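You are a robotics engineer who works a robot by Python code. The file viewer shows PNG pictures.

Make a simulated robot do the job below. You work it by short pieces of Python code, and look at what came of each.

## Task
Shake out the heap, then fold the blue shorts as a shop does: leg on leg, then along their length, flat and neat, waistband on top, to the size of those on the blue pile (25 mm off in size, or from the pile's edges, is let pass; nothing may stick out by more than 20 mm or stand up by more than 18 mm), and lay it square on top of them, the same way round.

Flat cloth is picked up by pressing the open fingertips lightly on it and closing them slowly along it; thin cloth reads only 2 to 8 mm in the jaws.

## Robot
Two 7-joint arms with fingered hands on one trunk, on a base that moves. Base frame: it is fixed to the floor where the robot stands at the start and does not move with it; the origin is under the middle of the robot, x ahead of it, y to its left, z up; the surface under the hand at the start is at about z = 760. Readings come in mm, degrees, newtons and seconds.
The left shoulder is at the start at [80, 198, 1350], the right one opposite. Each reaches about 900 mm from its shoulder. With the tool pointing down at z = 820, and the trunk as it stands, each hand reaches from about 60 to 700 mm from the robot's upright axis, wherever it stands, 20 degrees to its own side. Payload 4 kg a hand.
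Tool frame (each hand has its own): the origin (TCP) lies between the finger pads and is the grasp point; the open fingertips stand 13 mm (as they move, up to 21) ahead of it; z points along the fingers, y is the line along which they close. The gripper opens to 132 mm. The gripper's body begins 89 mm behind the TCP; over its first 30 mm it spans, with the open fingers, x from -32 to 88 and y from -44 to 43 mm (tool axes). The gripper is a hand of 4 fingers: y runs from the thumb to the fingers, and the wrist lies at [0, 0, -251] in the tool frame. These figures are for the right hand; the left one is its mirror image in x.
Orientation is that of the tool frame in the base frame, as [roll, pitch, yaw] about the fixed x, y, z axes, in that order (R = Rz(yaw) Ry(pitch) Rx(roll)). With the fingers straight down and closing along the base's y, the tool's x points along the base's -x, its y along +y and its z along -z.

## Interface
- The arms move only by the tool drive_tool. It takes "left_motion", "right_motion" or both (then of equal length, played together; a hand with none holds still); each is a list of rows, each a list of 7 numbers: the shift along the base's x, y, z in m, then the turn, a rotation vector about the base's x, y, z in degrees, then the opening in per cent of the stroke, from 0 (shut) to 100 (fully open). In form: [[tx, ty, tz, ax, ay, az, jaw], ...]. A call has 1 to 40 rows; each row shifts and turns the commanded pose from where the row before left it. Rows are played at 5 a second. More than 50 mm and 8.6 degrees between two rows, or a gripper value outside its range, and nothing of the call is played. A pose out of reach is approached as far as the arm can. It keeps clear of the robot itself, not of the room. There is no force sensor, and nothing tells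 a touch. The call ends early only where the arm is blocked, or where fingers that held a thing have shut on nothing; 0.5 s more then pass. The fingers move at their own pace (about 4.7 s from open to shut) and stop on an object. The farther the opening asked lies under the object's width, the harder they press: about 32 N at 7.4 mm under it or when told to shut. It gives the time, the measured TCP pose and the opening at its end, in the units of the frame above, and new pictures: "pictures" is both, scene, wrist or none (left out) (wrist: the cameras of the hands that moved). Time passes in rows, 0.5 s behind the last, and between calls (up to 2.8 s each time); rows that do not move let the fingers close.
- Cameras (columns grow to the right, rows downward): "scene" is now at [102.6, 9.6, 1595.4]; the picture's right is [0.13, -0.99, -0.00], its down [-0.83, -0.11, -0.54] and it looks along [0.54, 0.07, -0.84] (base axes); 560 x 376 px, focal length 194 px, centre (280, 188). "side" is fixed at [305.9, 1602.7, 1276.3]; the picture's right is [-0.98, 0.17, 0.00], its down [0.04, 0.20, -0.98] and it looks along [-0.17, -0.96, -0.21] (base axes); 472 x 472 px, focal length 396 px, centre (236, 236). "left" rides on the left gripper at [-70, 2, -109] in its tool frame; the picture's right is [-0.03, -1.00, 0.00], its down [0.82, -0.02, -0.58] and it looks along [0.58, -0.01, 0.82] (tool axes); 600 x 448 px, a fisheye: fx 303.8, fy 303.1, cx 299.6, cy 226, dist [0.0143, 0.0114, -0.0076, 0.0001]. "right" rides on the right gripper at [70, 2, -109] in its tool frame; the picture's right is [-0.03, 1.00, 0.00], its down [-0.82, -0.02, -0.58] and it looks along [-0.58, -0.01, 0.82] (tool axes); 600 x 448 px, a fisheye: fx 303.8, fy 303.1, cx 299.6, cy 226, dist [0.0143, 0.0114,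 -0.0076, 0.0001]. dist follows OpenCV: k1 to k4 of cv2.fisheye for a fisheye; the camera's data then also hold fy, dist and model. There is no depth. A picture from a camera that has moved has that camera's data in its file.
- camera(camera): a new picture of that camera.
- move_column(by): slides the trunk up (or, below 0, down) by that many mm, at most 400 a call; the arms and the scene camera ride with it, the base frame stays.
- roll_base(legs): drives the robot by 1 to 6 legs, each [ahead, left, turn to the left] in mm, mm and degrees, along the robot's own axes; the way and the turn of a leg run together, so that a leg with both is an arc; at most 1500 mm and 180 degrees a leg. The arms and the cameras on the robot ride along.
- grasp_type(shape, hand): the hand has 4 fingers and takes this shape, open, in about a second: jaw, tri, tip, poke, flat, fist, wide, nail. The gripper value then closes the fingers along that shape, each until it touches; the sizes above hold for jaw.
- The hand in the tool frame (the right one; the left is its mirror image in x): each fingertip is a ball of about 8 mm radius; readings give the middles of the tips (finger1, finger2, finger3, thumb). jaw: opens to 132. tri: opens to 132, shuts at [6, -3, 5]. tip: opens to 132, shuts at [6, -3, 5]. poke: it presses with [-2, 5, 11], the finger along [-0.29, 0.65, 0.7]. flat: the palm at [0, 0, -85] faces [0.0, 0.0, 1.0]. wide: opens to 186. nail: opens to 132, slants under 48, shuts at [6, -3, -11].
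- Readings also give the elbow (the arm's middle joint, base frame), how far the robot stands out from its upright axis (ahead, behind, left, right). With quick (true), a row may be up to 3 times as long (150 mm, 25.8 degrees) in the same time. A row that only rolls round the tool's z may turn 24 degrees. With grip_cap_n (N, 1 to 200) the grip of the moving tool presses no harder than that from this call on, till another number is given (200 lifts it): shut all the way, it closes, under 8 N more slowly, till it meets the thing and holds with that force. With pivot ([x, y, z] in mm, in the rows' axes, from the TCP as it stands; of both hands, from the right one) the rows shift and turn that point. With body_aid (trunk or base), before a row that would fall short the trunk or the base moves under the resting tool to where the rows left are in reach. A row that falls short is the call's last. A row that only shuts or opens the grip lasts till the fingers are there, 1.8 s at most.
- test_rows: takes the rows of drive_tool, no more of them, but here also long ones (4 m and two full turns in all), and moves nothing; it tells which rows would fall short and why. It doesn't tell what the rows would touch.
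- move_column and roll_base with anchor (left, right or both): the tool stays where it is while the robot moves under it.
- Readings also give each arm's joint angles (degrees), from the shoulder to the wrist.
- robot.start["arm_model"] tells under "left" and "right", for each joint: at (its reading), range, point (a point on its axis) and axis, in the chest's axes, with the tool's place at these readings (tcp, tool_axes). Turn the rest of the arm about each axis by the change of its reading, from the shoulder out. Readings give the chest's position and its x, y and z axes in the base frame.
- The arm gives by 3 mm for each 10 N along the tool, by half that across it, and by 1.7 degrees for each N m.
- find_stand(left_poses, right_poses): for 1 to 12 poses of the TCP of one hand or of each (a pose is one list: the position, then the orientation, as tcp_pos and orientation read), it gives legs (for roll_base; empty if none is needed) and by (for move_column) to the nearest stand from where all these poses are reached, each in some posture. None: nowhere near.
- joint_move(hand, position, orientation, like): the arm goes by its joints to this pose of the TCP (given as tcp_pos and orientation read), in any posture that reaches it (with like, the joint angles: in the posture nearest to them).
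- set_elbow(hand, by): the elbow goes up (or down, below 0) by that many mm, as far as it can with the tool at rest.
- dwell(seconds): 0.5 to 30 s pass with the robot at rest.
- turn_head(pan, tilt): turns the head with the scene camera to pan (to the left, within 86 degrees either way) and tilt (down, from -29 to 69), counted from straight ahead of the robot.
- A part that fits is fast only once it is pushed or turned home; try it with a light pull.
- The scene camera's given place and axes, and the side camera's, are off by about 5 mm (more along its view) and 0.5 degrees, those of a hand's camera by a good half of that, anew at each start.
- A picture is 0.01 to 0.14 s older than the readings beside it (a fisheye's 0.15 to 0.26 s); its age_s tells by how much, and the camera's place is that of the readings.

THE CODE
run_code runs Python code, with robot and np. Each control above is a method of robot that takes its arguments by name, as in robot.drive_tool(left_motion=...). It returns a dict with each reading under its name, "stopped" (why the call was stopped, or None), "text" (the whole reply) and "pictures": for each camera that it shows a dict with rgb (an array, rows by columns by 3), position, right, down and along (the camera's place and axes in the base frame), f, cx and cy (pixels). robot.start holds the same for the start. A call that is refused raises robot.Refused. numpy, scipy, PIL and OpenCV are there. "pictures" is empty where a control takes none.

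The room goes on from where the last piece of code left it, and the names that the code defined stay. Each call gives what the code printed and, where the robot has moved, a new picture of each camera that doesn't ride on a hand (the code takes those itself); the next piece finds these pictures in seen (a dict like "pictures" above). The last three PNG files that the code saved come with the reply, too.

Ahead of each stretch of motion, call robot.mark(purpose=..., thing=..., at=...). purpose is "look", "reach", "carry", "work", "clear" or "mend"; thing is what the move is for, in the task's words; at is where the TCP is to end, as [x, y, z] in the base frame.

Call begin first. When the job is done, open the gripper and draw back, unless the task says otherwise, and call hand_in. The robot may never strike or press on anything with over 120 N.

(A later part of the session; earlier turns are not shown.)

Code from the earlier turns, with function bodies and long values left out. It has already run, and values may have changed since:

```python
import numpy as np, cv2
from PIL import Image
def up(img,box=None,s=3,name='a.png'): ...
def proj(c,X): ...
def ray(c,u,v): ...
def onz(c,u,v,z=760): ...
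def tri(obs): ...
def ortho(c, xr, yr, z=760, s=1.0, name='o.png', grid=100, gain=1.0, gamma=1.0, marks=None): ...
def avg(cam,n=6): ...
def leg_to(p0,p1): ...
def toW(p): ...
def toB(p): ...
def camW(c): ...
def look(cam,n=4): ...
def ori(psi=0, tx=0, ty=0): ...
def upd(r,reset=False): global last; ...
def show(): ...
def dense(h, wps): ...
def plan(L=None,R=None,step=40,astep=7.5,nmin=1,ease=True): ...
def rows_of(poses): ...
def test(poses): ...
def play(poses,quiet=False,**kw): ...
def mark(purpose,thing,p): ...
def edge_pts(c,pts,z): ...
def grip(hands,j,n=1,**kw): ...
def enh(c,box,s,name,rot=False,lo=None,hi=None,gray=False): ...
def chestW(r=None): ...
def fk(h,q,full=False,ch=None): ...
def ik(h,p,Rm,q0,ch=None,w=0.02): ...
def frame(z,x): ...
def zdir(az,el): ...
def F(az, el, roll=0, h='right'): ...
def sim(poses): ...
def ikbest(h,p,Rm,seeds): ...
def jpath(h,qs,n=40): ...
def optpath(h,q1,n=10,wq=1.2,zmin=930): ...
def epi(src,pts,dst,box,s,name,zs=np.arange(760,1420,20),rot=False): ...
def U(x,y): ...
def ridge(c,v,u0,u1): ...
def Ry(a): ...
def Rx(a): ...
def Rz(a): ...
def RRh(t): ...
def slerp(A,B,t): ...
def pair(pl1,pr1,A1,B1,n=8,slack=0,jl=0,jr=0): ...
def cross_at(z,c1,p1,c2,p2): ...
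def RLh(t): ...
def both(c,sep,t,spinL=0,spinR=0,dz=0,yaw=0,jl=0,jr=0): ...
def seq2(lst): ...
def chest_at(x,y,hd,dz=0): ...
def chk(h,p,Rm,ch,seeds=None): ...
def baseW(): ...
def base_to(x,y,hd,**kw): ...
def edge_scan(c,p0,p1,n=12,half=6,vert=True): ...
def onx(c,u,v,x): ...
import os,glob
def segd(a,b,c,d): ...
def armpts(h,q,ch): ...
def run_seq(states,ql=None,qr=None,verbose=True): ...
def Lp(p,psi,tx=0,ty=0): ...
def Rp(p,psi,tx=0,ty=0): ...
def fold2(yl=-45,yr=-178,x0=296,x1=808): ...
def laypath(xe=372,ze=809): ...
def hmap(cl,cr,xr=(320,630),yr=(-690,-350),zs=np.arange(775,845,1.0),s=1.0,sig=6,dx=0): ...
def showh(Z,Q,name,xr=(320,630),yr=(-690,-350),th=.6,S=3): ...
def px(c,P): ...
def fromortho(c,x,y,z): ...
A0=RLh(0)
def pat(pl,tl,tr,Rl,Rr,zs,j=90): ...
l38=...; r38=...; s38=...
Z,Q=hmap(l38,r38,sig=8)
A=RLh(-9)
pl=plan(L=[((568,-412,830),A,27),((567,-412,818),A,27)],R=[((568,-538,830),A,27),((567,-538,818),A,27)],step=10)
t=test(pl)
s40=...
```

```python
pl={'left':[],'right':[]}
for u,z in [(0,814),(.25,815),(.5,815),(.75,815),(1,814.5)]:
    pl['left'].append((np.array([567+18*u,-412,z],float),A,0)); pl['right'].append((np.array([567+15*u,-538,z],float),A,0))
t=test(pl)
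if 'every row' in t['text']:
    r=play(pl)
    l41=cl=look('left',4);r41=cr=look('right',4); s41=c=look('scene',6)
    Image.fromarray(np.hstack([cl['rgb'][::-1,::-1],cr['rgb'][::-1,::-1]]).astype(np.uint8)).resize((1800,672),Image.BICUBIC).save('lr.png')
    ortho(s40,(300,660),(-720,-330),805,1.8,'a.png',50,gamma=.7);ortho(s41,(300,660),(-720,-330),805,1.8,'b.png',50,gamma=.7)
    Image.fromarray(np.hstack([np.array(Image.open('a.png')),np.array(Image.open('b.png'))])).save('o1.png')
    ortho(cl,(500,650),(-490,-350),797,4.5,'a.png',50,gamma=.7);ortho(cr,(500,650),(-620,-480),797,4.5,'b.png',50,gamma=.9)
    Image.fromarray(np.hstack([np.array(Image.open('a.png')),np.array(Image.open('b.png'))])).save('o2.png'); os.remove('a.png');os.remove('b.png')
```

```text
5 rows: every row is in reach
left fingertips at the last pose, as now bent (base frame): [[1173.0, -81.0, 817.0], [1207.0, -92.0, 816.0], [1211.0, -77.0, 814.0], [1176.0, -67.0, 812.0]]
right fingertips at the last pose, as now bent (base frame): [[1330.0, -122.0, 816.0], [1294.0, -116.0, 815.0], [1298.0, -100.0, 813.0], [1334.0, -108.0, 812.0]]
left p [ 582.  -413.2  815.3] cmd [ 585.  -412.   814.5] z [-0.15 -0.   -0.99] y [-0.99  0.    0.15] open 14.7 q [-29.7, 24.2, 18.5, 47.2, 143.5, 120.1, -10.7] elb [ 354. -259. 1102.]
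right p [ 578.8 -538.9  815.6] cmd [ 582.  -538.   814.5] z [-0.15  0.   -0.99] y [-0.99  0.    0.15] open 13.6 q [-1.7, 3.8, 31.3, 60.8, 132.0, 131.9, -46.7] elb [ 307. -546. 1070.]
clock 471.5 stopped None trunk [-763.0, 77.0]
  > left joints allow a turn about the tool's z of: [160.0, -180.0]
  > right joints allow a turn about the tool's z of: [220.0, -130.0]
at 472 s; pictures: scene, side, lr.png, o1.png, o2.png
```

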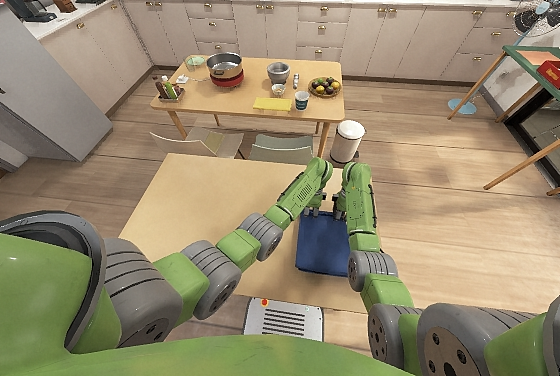

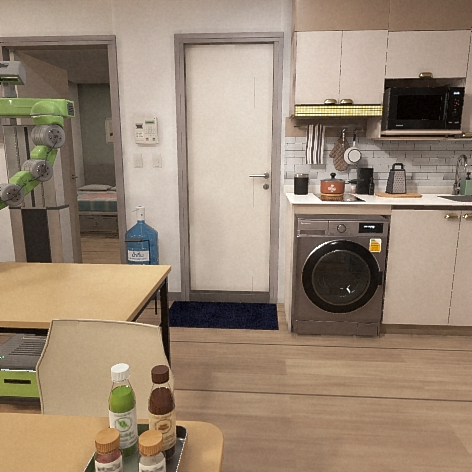

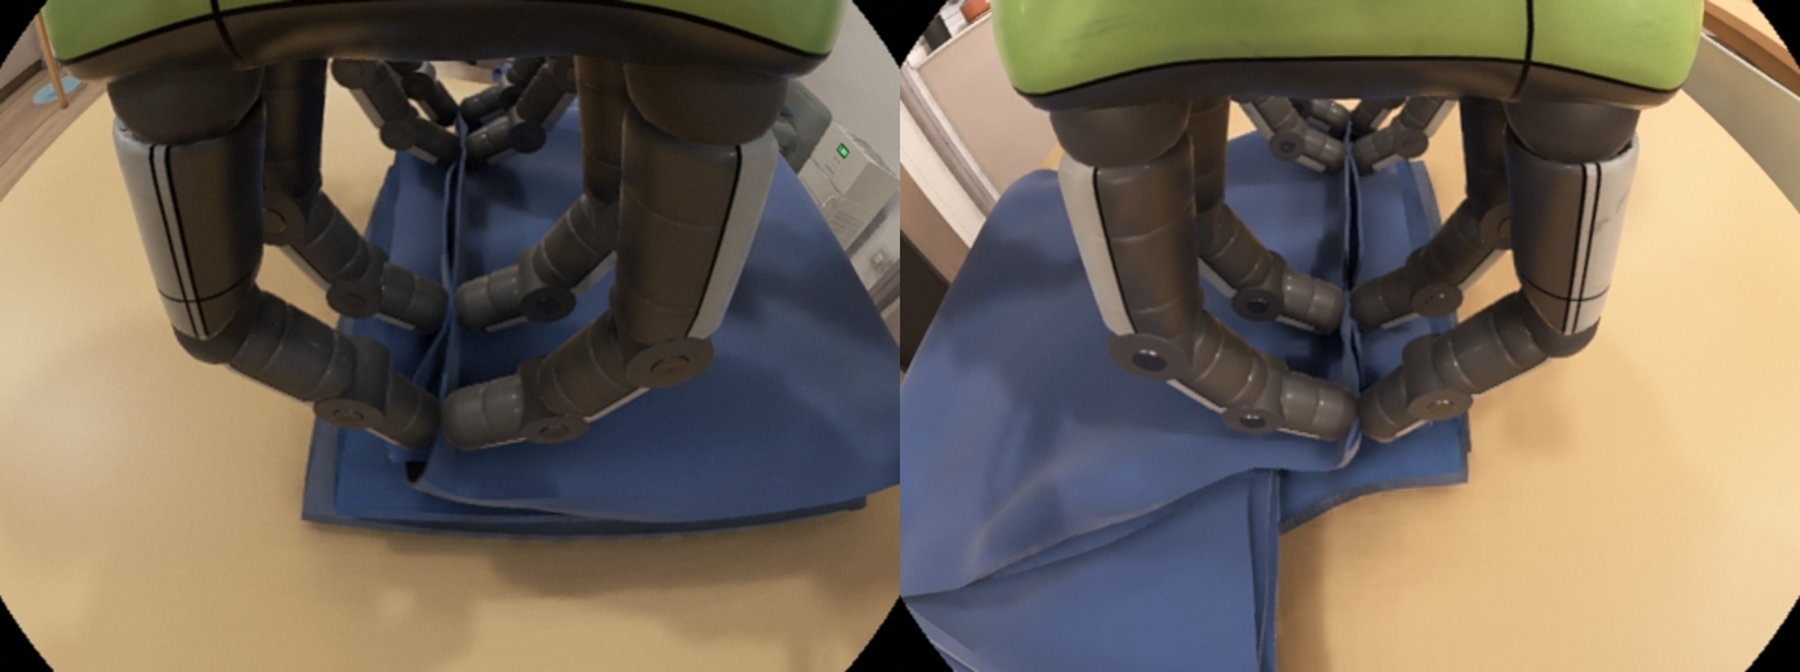

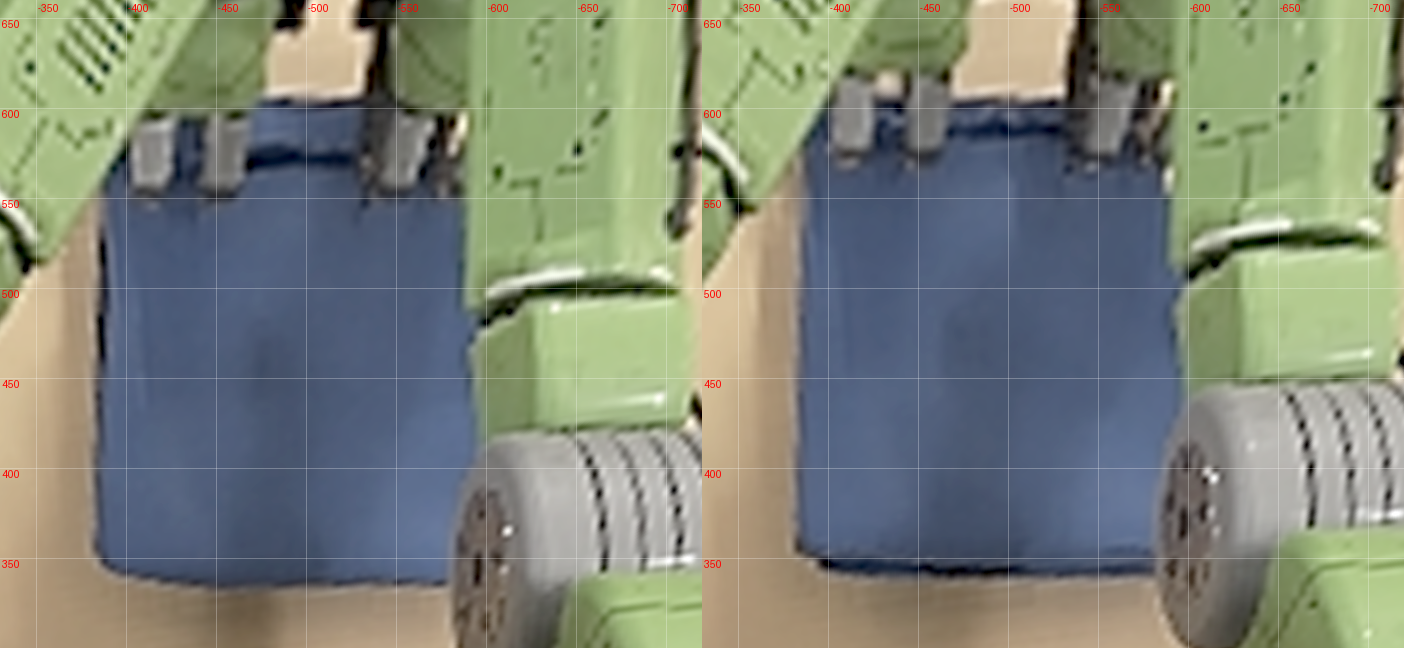

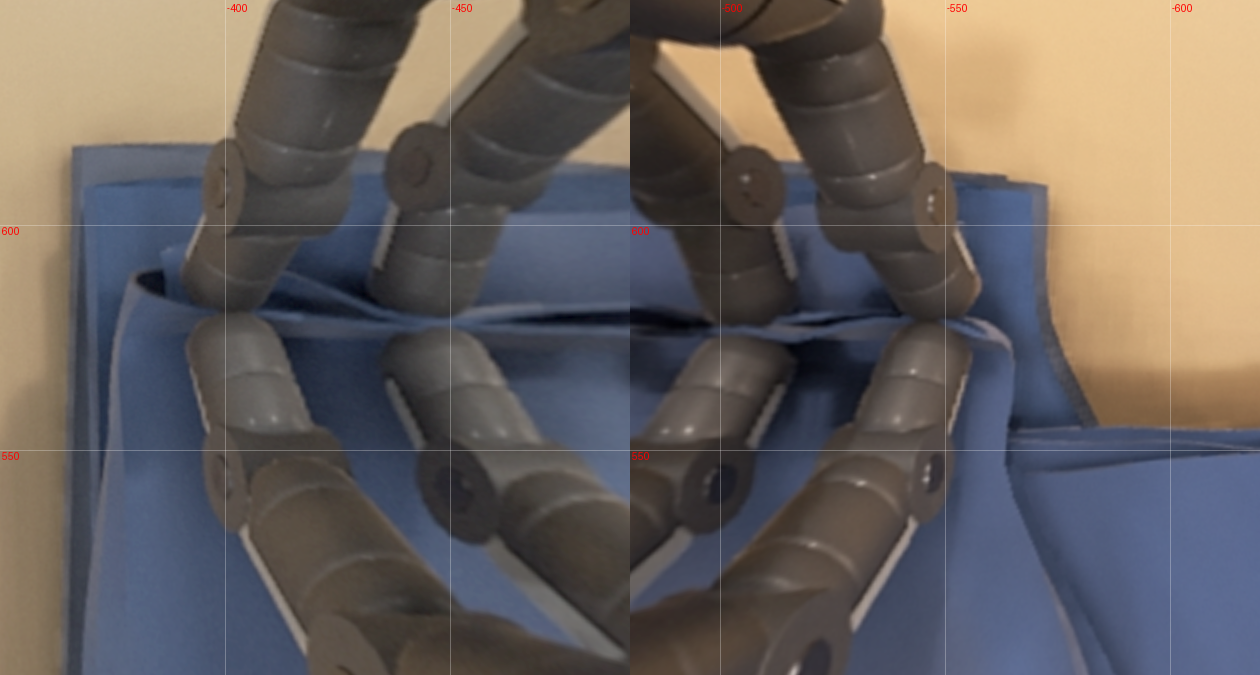

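```python
mark('work','folded blue shorts: smooth the waistband flat',(610,-538,805))
pl={'left':[],'right':[]}
for x,z,j in [(585,815,12),(588,815,16),(591,815,20),(594,815,24),(597,815,28),(601,814,28),(606,811,28),(610,807,28),(612,804,28),(612,803,28),(612,803,28),(612,803,28)]:
    pl['left'].append((np.array([x+1.5,-412,z],float),A,j)); pl['right'].append((np.array([x-1,-538,z],float),A,j))
t=test(pl)
if 'every row' in t['text']:
    r=play(pl)
    cl=look('left',3);cr=look('right',3)
    Image.fromarray(np.hstack([cl['rgb'][::-1,::-1],cr['rgb'][::-1,::-1]]).astype(np.uint8)).resize((1800,672),Image.BICUBIC).save('lr.png')
```

```text
12 rows: every row is in reach
left fingertips at the last pose, as now bent (base frame): [[1179.0, -54.0, 804.0], [1214.0, -64.0, 805.0], [1218.0, -49.0, 802.0], [1183.0, -40.0, 801.0]]
right fingertips at the last pose, as now bent (base frame): [[1337.0, -94.0, 804.0], [1301.0, -87.0, 803.0], [1305.0, -72.0, 802.0], [1341.0, -80.0, 801.0]]
left p [ 610.1 -413.4  806.9] cmd [ 613.5 -412.   803. ] z [-0.16 -0.   -0.99] y [-0.99  0.    0.16] open 38.1 q [-28.1, 35.1, 10.5, 38.0, 148.1, 111.5, -8.2] elb [ 385. -270. 1125.]
right p [ 607.4 -538.6  806.8] cmd [ 611. -538.  803.] z [-0.15  0.   -0.99] y [-0.99  0.    0.15] open 37.4 q [-1.6, 12.9, 25.2, 54.0, 135.9, 126.0, -43.0] elb [ 339. -545. 1080.]
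clock 474.5 stopped None trunk [-763.0, 77.0]
  > left joints allow a turn about the tool's z of: [170.0, -180.0]
  > right joints allow a turn about the tool's z of: [210.0, -130.0]
at 475 s; pictures: scene, side, lr.png
```

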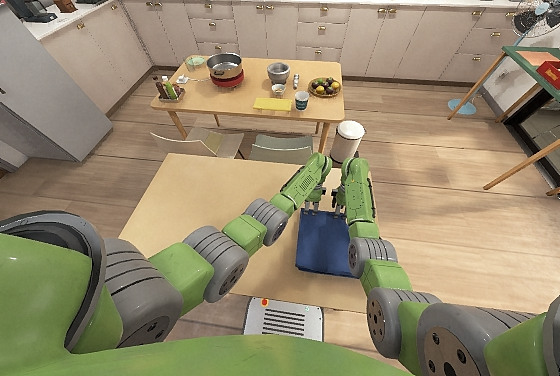

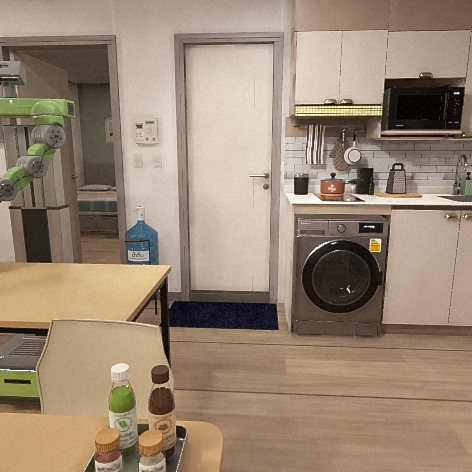

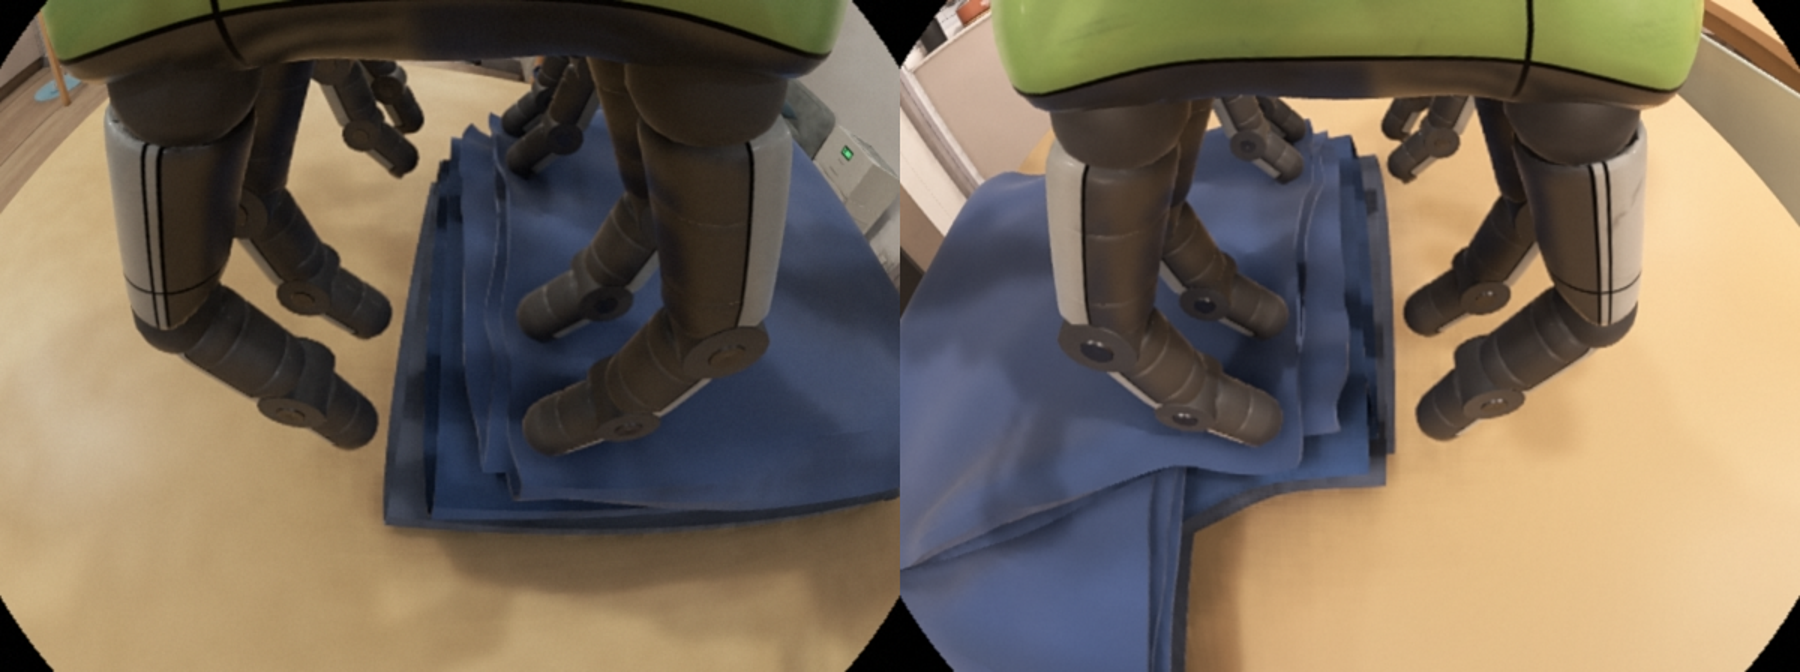

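```python
mark('clear','folded blue shorts on the pile',(465,-620,965))
pl=plan(L=[((613,-412,840),A,30),((570,-400,915),RLh(-2),65),((465,-385,965),RLh(5),92)],R=[((611,-538,840),A,30),((570,-575,915),RLh(-2),65),((465,-620,965),RLh(5),92)],step=18)
t=test(pl)
if 'every row' in t['text']:
    r=play(pl)
    l42=cl=look('left',10);r42=cr=look('right',10);s42=c=look('scene',6)
    Image.fromarray(np.hstack([cl['rgb'][::-1,::-1],cr['rgb'][::-1,::-1]]).astype(np.uint8)).resize((1800,672),Image.BICUBIC).save('lr.png')
    ortho(cl,(300,660),(-720,-330),805,2.6,'o1.png',50,gamma=.7)
    ortho(cr,(300,660),(-720,-330),805,2.6,'o2.png',50,gamma=.9)
    print(cl['position'],cr['position'])
```

```text
16 rows: every row is in reach
left fingertips at the last pose, as now bent (base frame): [[1113.0, -212.0, 958.0], [1148.0, -220.0, 959.0], [1160.0, -169.0, 964.0], [1125.0, -160.0, 964.0]]
right fingertips at the last pose, as now bent (base frame): [[1377.0, -274.0, 959.0], [1342.0, -267.0, 959.0], [1354.0, -216.0, 964.0], [1391.0, -223.0, 964.0]]
left p [ 462.1 -385.6  966.6] cmd [ 465. -385.  965.] z [ 0.09  0.   -1.  ] y [-1.   -0.   -0.09] open 120.4 q [-40.7, -26.8, 70.1, 74.7, 113.2, 151.2, -23.4] elb [ 221. -197. 1106.]
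right p [ 462.1 -621.6  966.4] cmd [ 465. -620.  965.] z [ 0.09  0.   -1.  ] y [-1.   -0.   -0.09] open 121.4 q [14.7, -39.5, 65.3, 95.7, 112.6, 158.3, -83.5] elb [ 169. -549. 1088.]
clock 479.7 stopped None trunk [-763.0, 77.0]
  > left joints allow a turn about the tool's z of: [160.0, -200.0]
  > right joints allow a turn about the tool's z of: [260.0, -10.0]
[ 448.92958664 -316.06878403 1074.8       ] [ 451.02620183 -690.32000207 1073.6       ]
at 480 s; pictures: scene, side, lr.png, o1.png, o2.png
```

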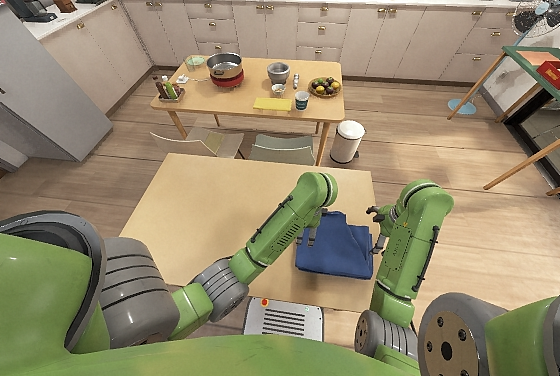

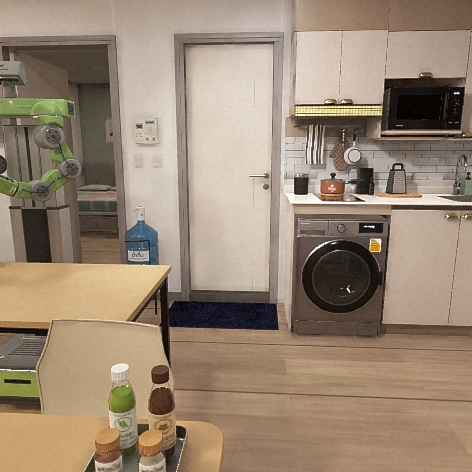

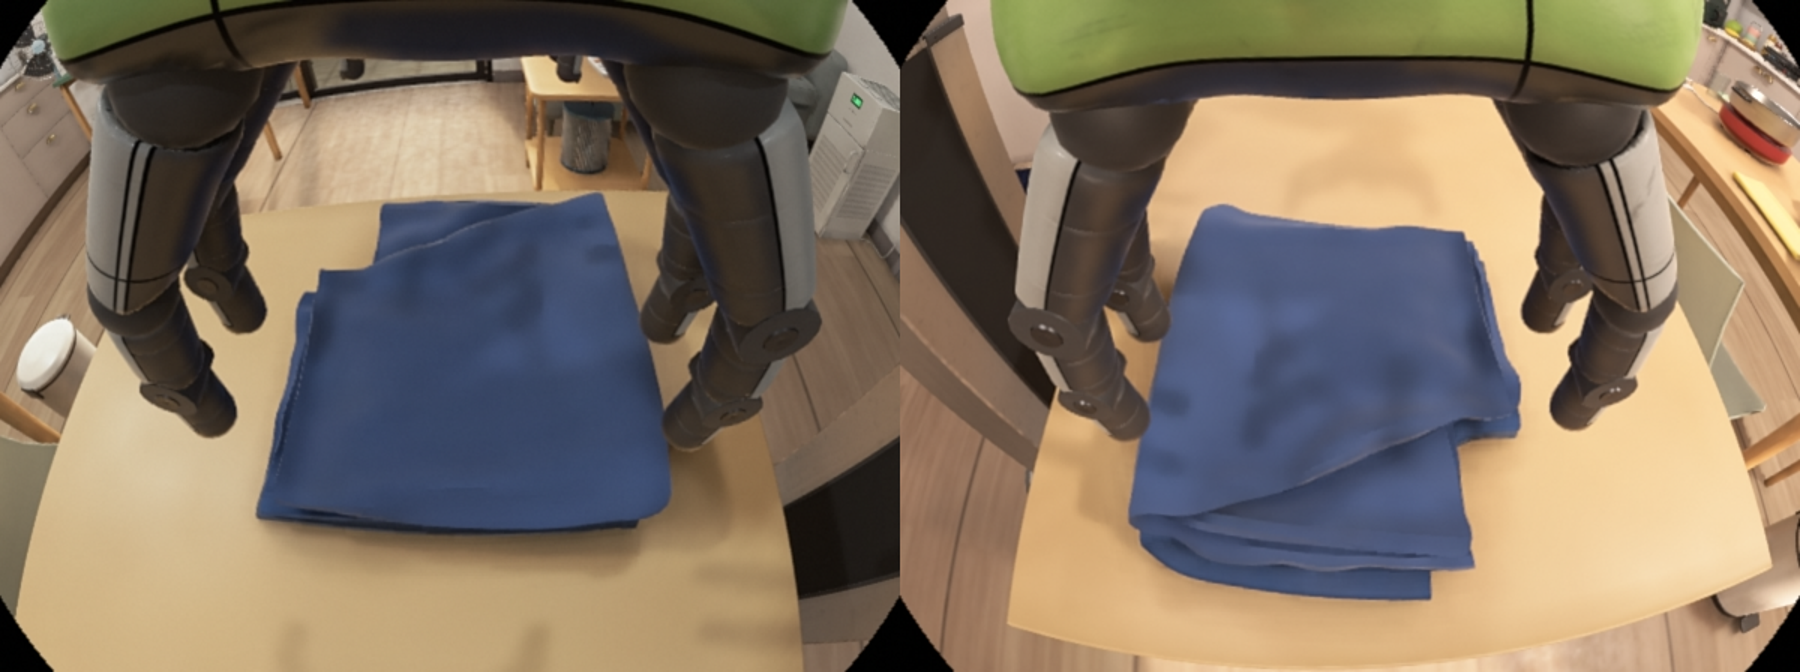

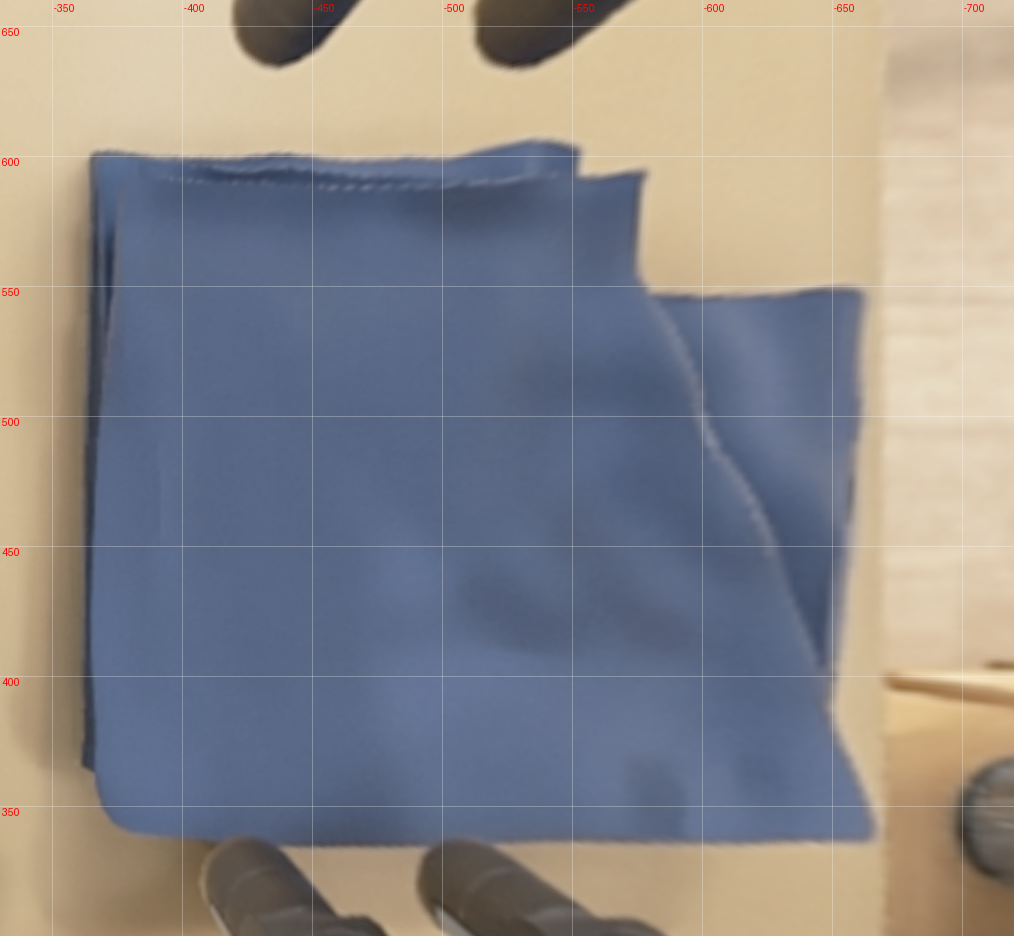

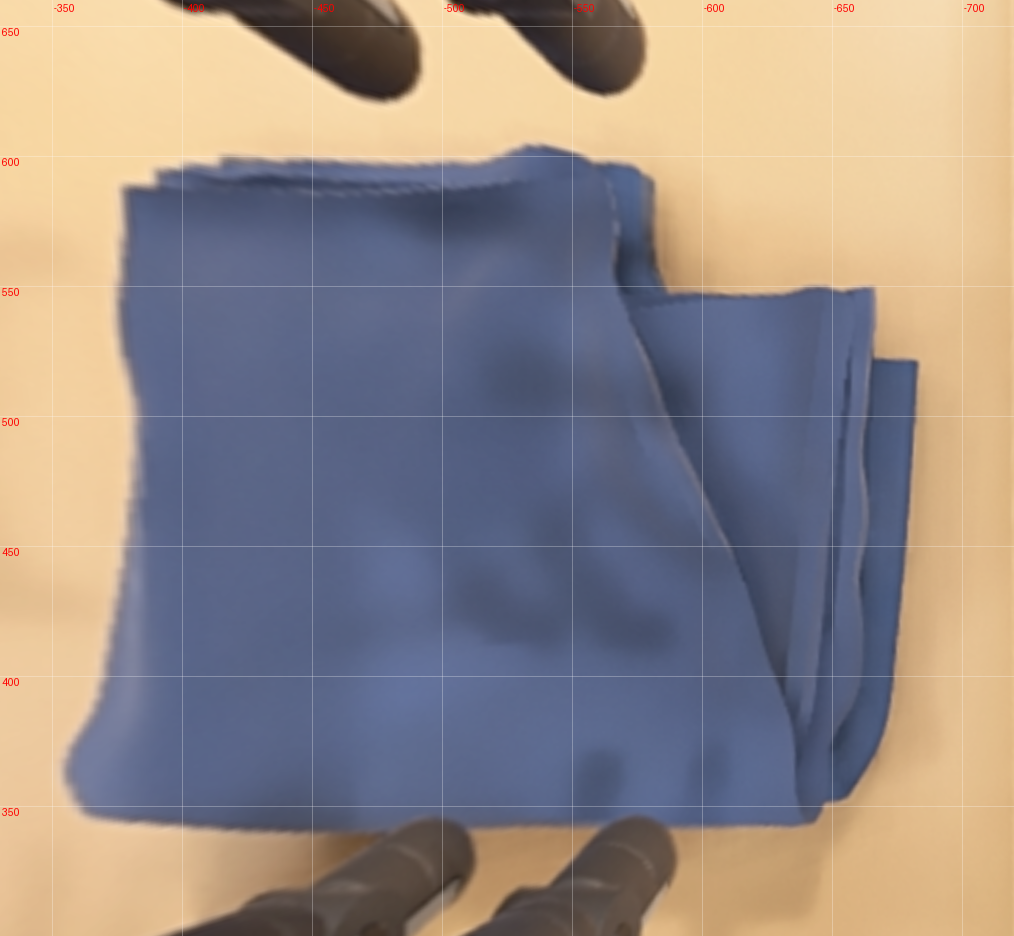

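```python
mark('work','folded blue shorts: pat the fold flat',(379,-616,812))
J=29
pl=plan(L=[((395,-400,890),A0,J),((381,-402,850),A0,J)],R=[((395,-560,890),A0,J),((381,-546,850),A0,J)],step=14,nmin=15)
for dy,z in [(0,838),(0,826),(0,818),(0,813),(0,811.5),(0,811.5),(0,811.5),(0,820),(0,834),(-8,848),(-25,856),(-45,856),(-62,848),(-70,836),(-70,825),(-70,817),(-70,812),(-70,811),(-70,811),(-70,811)]:
    pl['left'].append((np.array([381,-402+dy,z],float),A0,J)); pl['right'].append((np.array([381,-546+dy,z],float),A0,J))
t=test(pl)
print([round(p[2]) for p in pl['left']])
```

```text
35 rows: every row is in reach
left fingertips at the last pose, as now bent (base frame): [[1167.0, -355.0, 807.0], [1202.0, -363.0, 807.0], [1235.0, -230.0, 807.0], [1200.0, -220.0, 807.0]]
right fingertips at the last pose, as now bent (base frame): [[1343.0, -397.0, 807.0], [1308.0, -389.0, 807.0], [1340.0, -256.0, 806.0], [1376.0, -264.0, 807.0]]
[89, 83, 77, 70, 64, 58, 52, 46, 39, 33, 29, 29, 29, 29, 29, 29, 29, 29, 29, 29, 29, 29, 29, 29, 29, 29, 29, 29, 29, 29, 29, 29, 29, 29, 29]
at 480 s; pictures: scene, side
```

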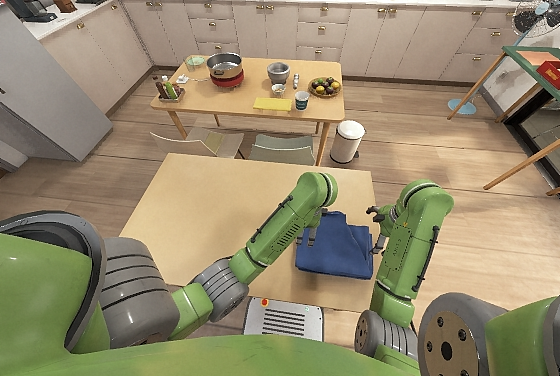

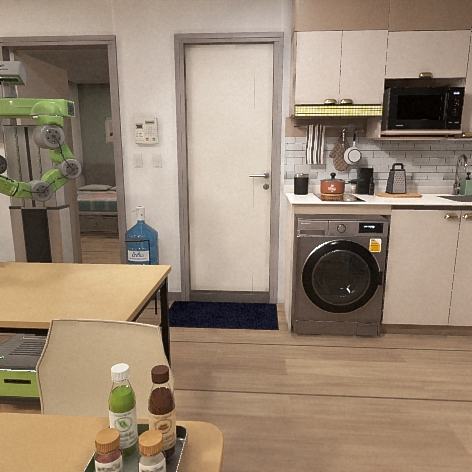

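```python
r=play(pl)
if not r['stopped']:
    mark('clear','folded blue shorts on the pile',(465,-620,985))
    pl=plan(L=[((381,-472,850),A0,J),((465,-385,985),RLh(10),92)],R=[((381,-616,850),A0,J),((465,-620,985),RLh(10),92)],step=16,nmin=16)
    t=test(pl)
    if 'every row' in t['text']:
        r=play(pl)
        l43=cl=look('left',10);r43=cr=look('right',10);s43=c=look('scene',6)
        Image.fromarray(np.hstack([cl['rgb'][::-1,::-1],cr['rgb'][::-1,::-1]]).astype(np.uint8)).resize((1800,672),Image.BICUBIC).save('lr.png')
        ortho(cl,(300,660),(-720,-330),805,2.6,'o1.png',50,gamma=.7)
        ortho(cr,(300,660),(-720,-330),805,2.6,'o2.png',50,gamma=.9)
        print(cl['position'],cr['position'])
```

```text
left p [ 443.1 -389.2  944.6] cmd [ 443.1 -389.2  944.6] z [ 0.07  0.01 -1.  ] y [-1.   -0.   -0.07] open 90.6 q [-42.7, -28.1, 66.5, 77.0, 116.8, 147.8, -18.1] elb [ 212. -191. 1097.]
right p [ 443.4 -604.7  945.2] cmd [ 443.4 -604.7  945.2] z [ 0.07 -0.   -1.  ] y [-1.   -0.   -0.07] open 91.3 q [11.7, -39.5, 57.0, 102.4, 113.4, 156.5, -79.2] elb [ 149. -545. 1076.]
clock 481.0 stopped stopped in row 5 (right hand): the arm was blocked (arm near the robot's body); the commanded pose is now the measured one trunk [-763.0, 77.0]
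  > left joints allow a turn about the tool's z of: [170.0, -200.0]
  > right joints allow a turn about the tool's z of: [250.0, 0.0]
  > stopped in row 5 (right hand): the arm was blocked (arm near the robot's body); the commanded pose is now the measured one
at 481 s; pictures: scene, side
```

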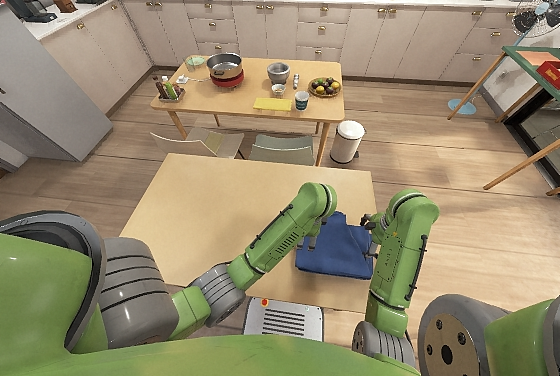

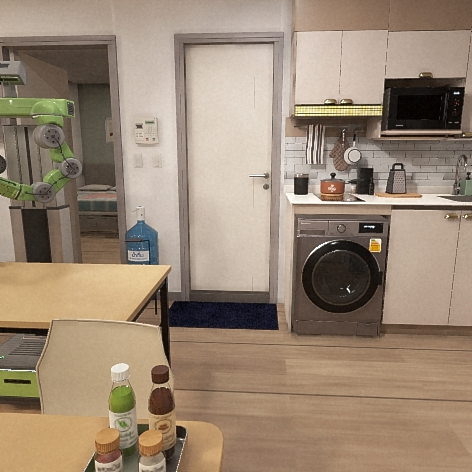

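```python
r=base_to(20,-360,0)
pl=plan(L=[((381,-402,890),A0,J),((381,-402,850),A0,J)],R=[((381,-555,890),A0,J),((381,-546,850),A0,J)],step=14,nmin=11)
for dy,z in [(0,838),(0,826),(0,818),(0,813),(0,811.5),(0,811.5),(0,811.5),(0,820),(0,834),(-8,848),(-25,856),(-45,856),(-62,848),(-70,836),(-70,825),(-70,817),(-70,812),(-70,811),(-70,811),(-70,811)]:
    pl['left'].append((np.array([380,-402+dy,z],float),A0,J)); pl['right'].append((np.array([380,-546+dy,z],float),A0,J))
t=test(pl)
if 'every row' in t['text']:
    r=play(pl)
    cl=look('left',2);cr=look('right',2)
    Image.fromarray(np.hstack([cl['rgb'][::-1,::-1],cr['rgb'][::-1,::-1]]).astype(np.uint8)).resize((1800,672),Image.BICUBIC).save('lr.png')
```

```text
leg [-70.1  -7.3   0.4] -> [  18.7 -356.5    0. ]
left p [ 369.5 -393.3  946.1] cmd [ 369.5 -393.3  946.1] z [ 0.07  0.01 -1.  ] y [-1.   -0.01 -0.07] open 82.6 q [-42.8, -28.4, 67.5, 76.7, 116.1, 148.6, -18.8] elb [ 141. -197. 1096.]
right p [ 371.7 -608.9  946.4] cmd [ 371.7 -608.9  946.4] z [ 0.07  0.   -1.  ] y [-1.   -0.01 -0.07] open 82.9 q [11.8, -38.9, 56.4, 103.3, 110.9, 159.4, -81.9] elb [  82. -551. 1071.]
clock 483.3 stopped None trunk [-760.0, 80.0]
31 rows: every row is in reach
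left fingertips at the last pose, as now bent (base frame): [[1173.0, -331.0, 805.0], [1207.0, -340.0, 805.0], [1231.0, -242.0, 805.0], [1196.0, -234.0, 804.0]]
right fingertips at the last pose, as now bent (base frame): [[1348.0, -374.0, 805.0], [1313.0, -366.0, 805.0], [1336.0, -269.0, 805.0], [1372.0, -277.0, 804.0]]
left p [ 384.7 -473.1  814.6] cmd [ 380. -472.  811.] z [ 0.   -0.01 -1.  ] y [-1.   -0.01  0.  ] open 38.8 q [-47.7, -2.5, 34.9, 65.6, 139.0, 120.8, 6.6] elb [ 177. -244. 1059.]
right p [ 384.1 -616.3  813.3] cmd [ 380. -616.  811.] z [ 0.  0. -1.] y [-1. -0. -0.] open 38.8 q [12.4, -25.9, 32.5, 95.5, 134.6, 127.8, -58.0] elb [  85. -552. 1036.]
clock 490.0 stopped None trunk [-760.0, 80.0]
  > left joints allow a turn about the tool's z of: [180.0, -170.0]
  > right joints allow a turn about the tool's z of: [230.0, -120.0]
at 490 s; pictures: scene, side, lr.png
```

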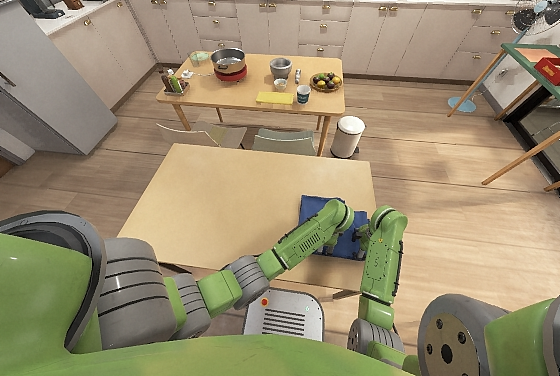

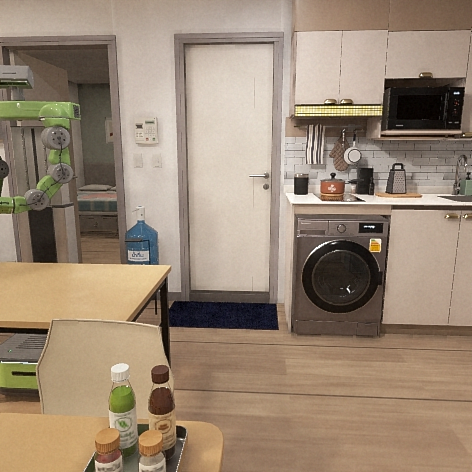

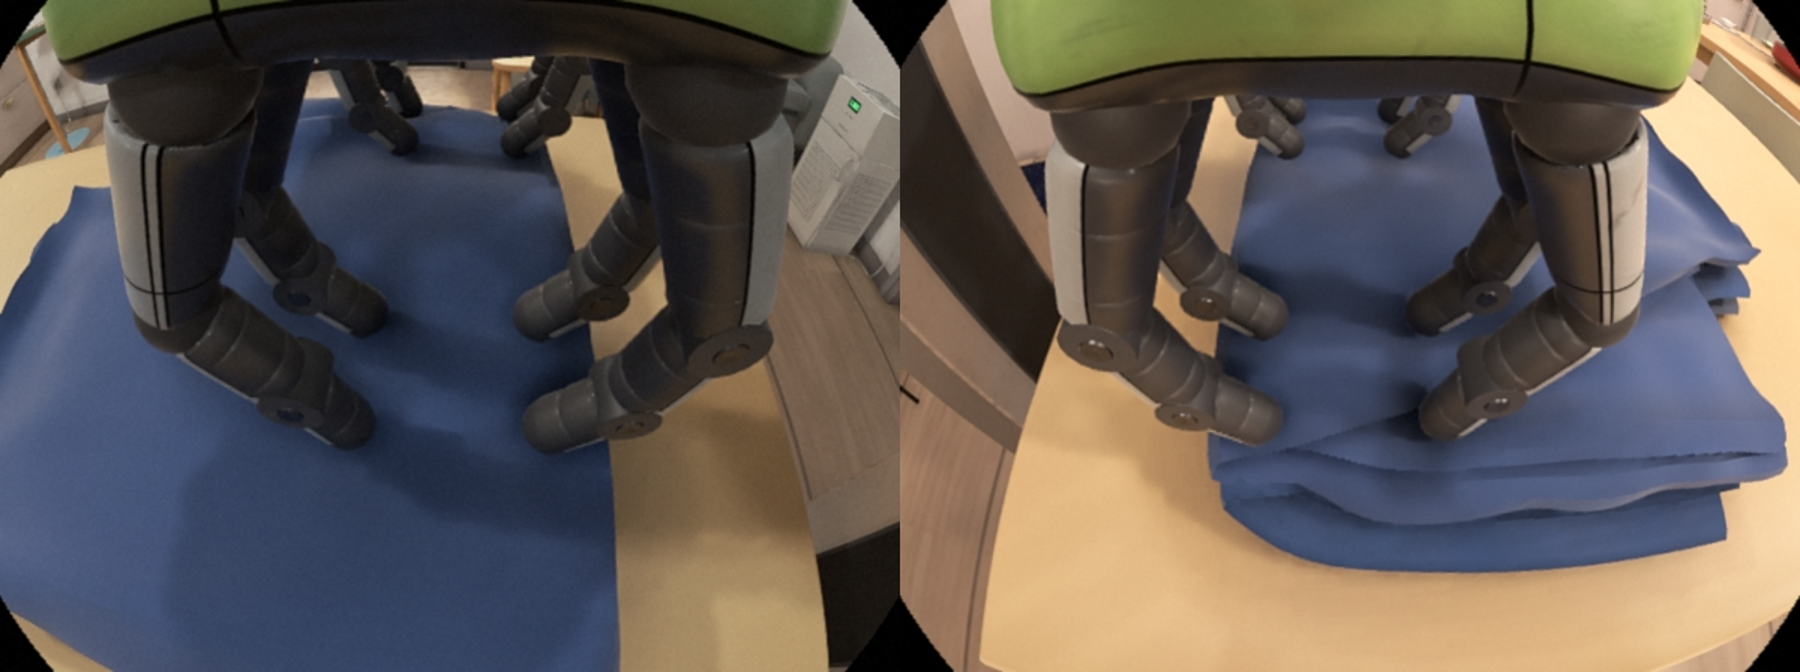

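```python
mark('clear','folded blue shorts on the pile',(460,-620,1000))
pl=plan(L=[((380,-472,850),A0,J),((460,-385,1000),RLh(12),100)],R=[((380,-616,850),A0,J),((460,-620,1000),RLh(12),100)],step=16,nmin=17)
t=test(pl)
if 'every row' in t['text']:
    r=play(pl)
    l43=cl=look('left',10);r43=cr=look('right',10);s43=c=look('scene',6)
    Image.fromarray(np.hstack([cl['rgb'][::-1,::-1],cr['rgb'][::-1,::-1]]).astype(np.uint8)).resize((1800,672),Image.BICUBIC).save('lr.png')
    ortho(cl,(300,660),(-720,-330),805,2.6,'o1.png',50,gamma=.7)
    ortho(cr,(300,660),(-720,-330),805,2.6,'o2.png',50,gamma=.9)
    print(cl['position'],cr['position'])
```

```text
17 rows: every row is in reach
left fingertips at the last pose, as now bent (base frame): [[1113.0, -209.0, 989.0], [1148.0, -217.0, 989.0], [1161.0, -166.0, 1000.0], [1126.0, -158.0, 1000.0]]
right fingertips at the last pose, as now bent (base frame): [[1376.0, -273.0, 988.0], [1341.0, -265.0, 988.0], [1354.0, -213.0, 999.0], [1390.0, -222.0, 999.0]]
left p [ 463.1 -385.4  998.5] cmd [ 460. -385. 1000.] z [ 0.2   0.   -0.98] y [-0.98 -0.   -0.2 ] open 131.9 q [-36.1, -16.2, 65.9, 72.7, 112.5, 148.0, -27.7] elb [ 186. -222. 1112.]
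right p [ 463.1 -620.5  998.7] cmd [ 460. -620. 1000.] z [ 0.2   0.   -0.98] y [-0.98 -0.   -0.2 ] open 130.5 q [12.1, -28.1, 64.2, 90.7, 117.0, 154.7, -76.4] elb [ 151. -566. 1092.]
clock 494.8 stopped None trunk [-760.0, 80.0]
  > left joints allow a turn about the tool's z of: [160.0, -210.0]
  > right joints allow a turn about the tool's z of: [250.0, -60.0]
[ 438.18843245 -315.49641467 1104.6       ] [ 439.92253146 -689.52721941 1103.8       ]
at 495 s; pictures: scene, side, lr.png, o1.png, o2.png
```

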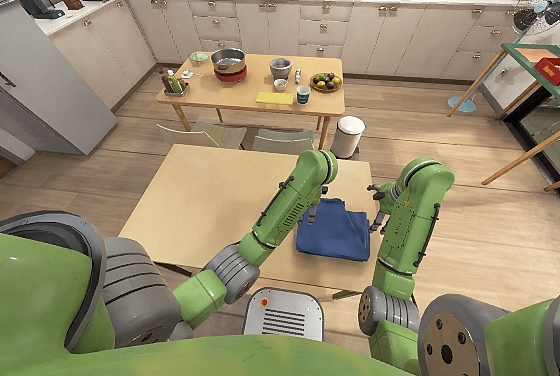

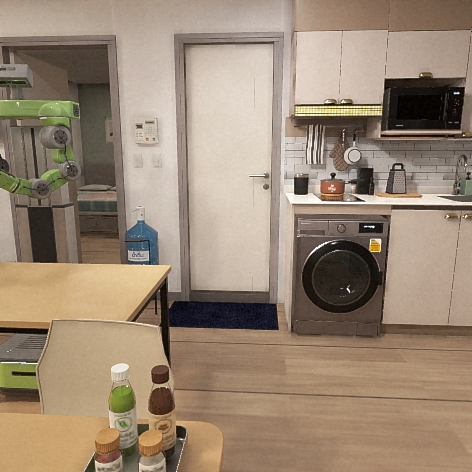

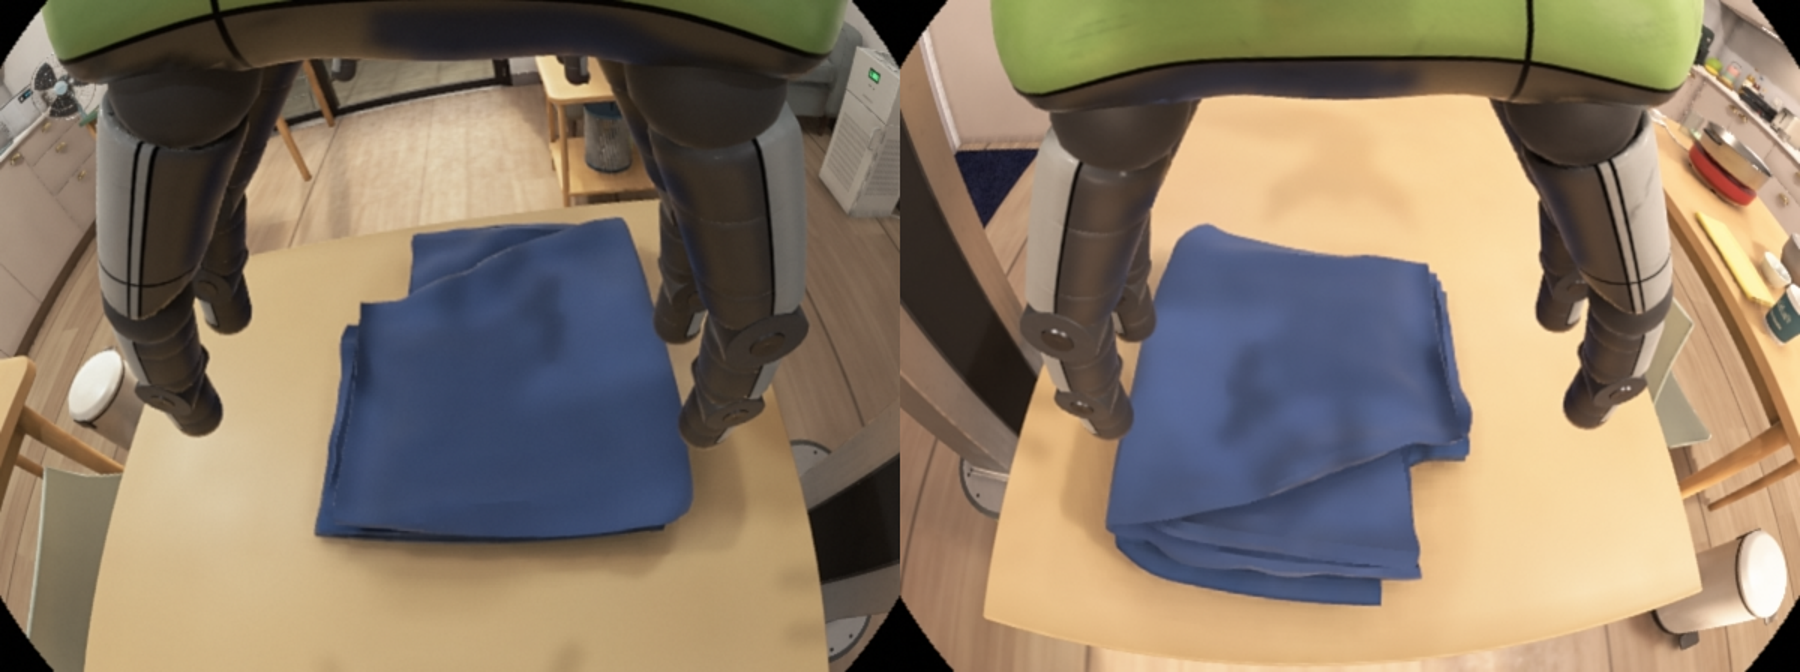

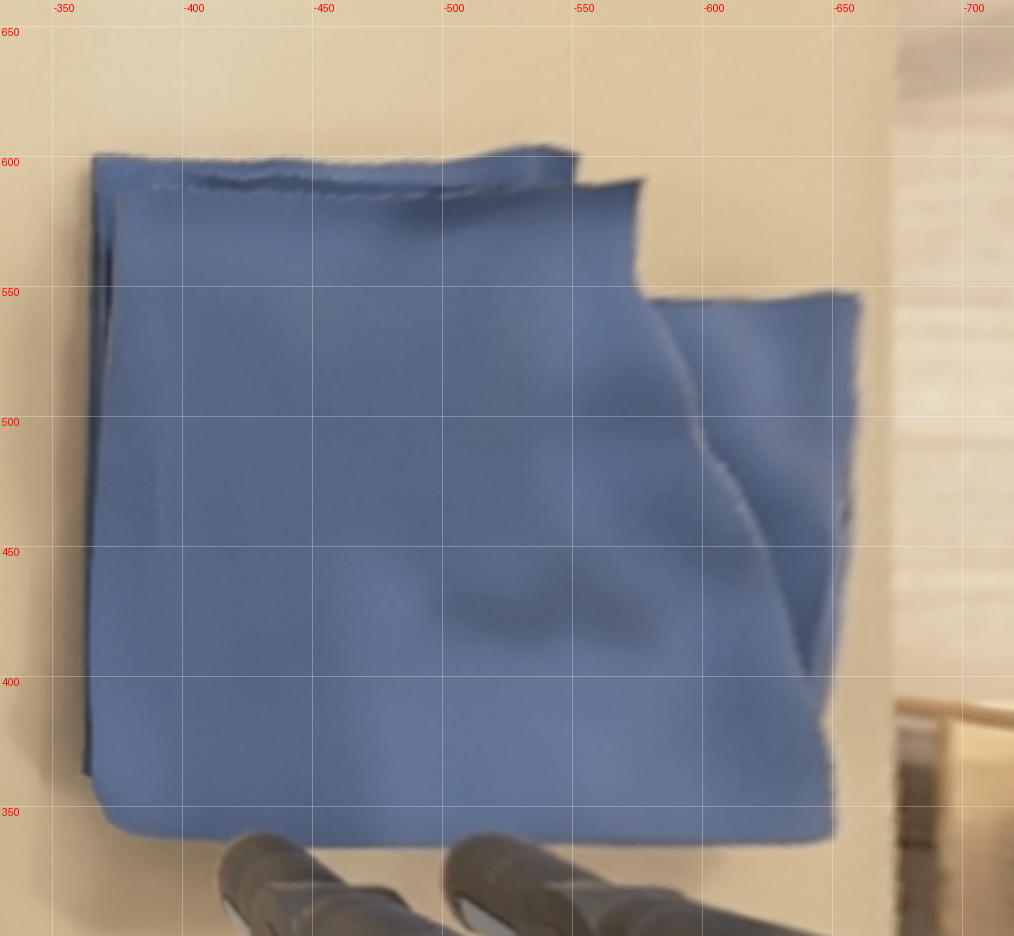

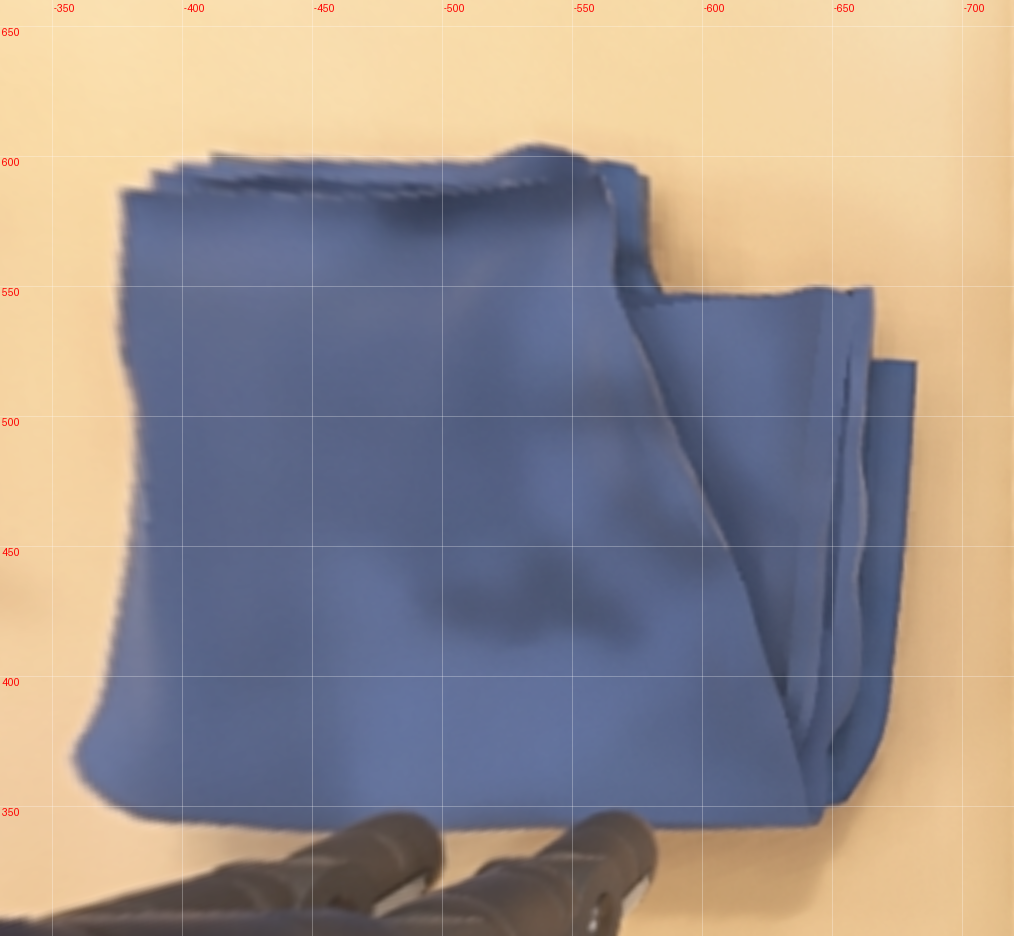

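```python
for nm,a,b in [('waist top R',(591,-578),(592,-561)),('waist top L',(586,-376),(587,-376)),('hem corner',(547,-661),(549,-655)),('fold R',(340,-651),(345,-642)),('flare400',(399,-640),(402,-625)),('flare450',(450,-623),(452,-608)),('flare520',(520,-589),(522,-578))]:
    print(nm,tri([fromortho(l43,*a,805),fromortho(r43,*b,805)])[0].round())
Z,Q=hmap(l43,r43,sig=8); showh(Z,Q,'h.png',th=.7)
print(show())
```

```text
waist top R [ 585. -567.  818.]
waist top L [ 587. -376.  805.]
hem corner [ 546. -656.  810.]
fold R [ 345. -643.  812.]
flare400 [ 402. -627.  816.]
flare450 [ 451. -611.  817.]
flare520 [ 519. -581.  814.]
left p [ 463.1 -385.4  998.5] cmd [ 460. -385. 1000.] z [ 0.2   0.   -0.98] y [-0.98 -0.   -0.2 ] open 131.9 q [-36.1, -16.2, 65.9, 72.7, 112.5, 148.0, -27.7] elb [ 186. -222. 1112.]
right p [ 463.1 -620.5  998.7] cmd [ 460. -620. 1000.] z [ 0.2   0.   -0.98] y [-0.98 -0.   -0.2 ] open 130.5 q [12.1, -28.1, 64.2, 90.7, 117.0, 154.7, -76.4] elb [ 151. -566. 1092.]
clock 494.8 stopped None trunk [-760.0, 80.0]
  > left joints allow a turn about the tool's z of: [160.0, -210.0]
  > right joints allow a turn about the tool's z of: [250.0, -60.0]
None
at 495 s; pictures: h.png
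```

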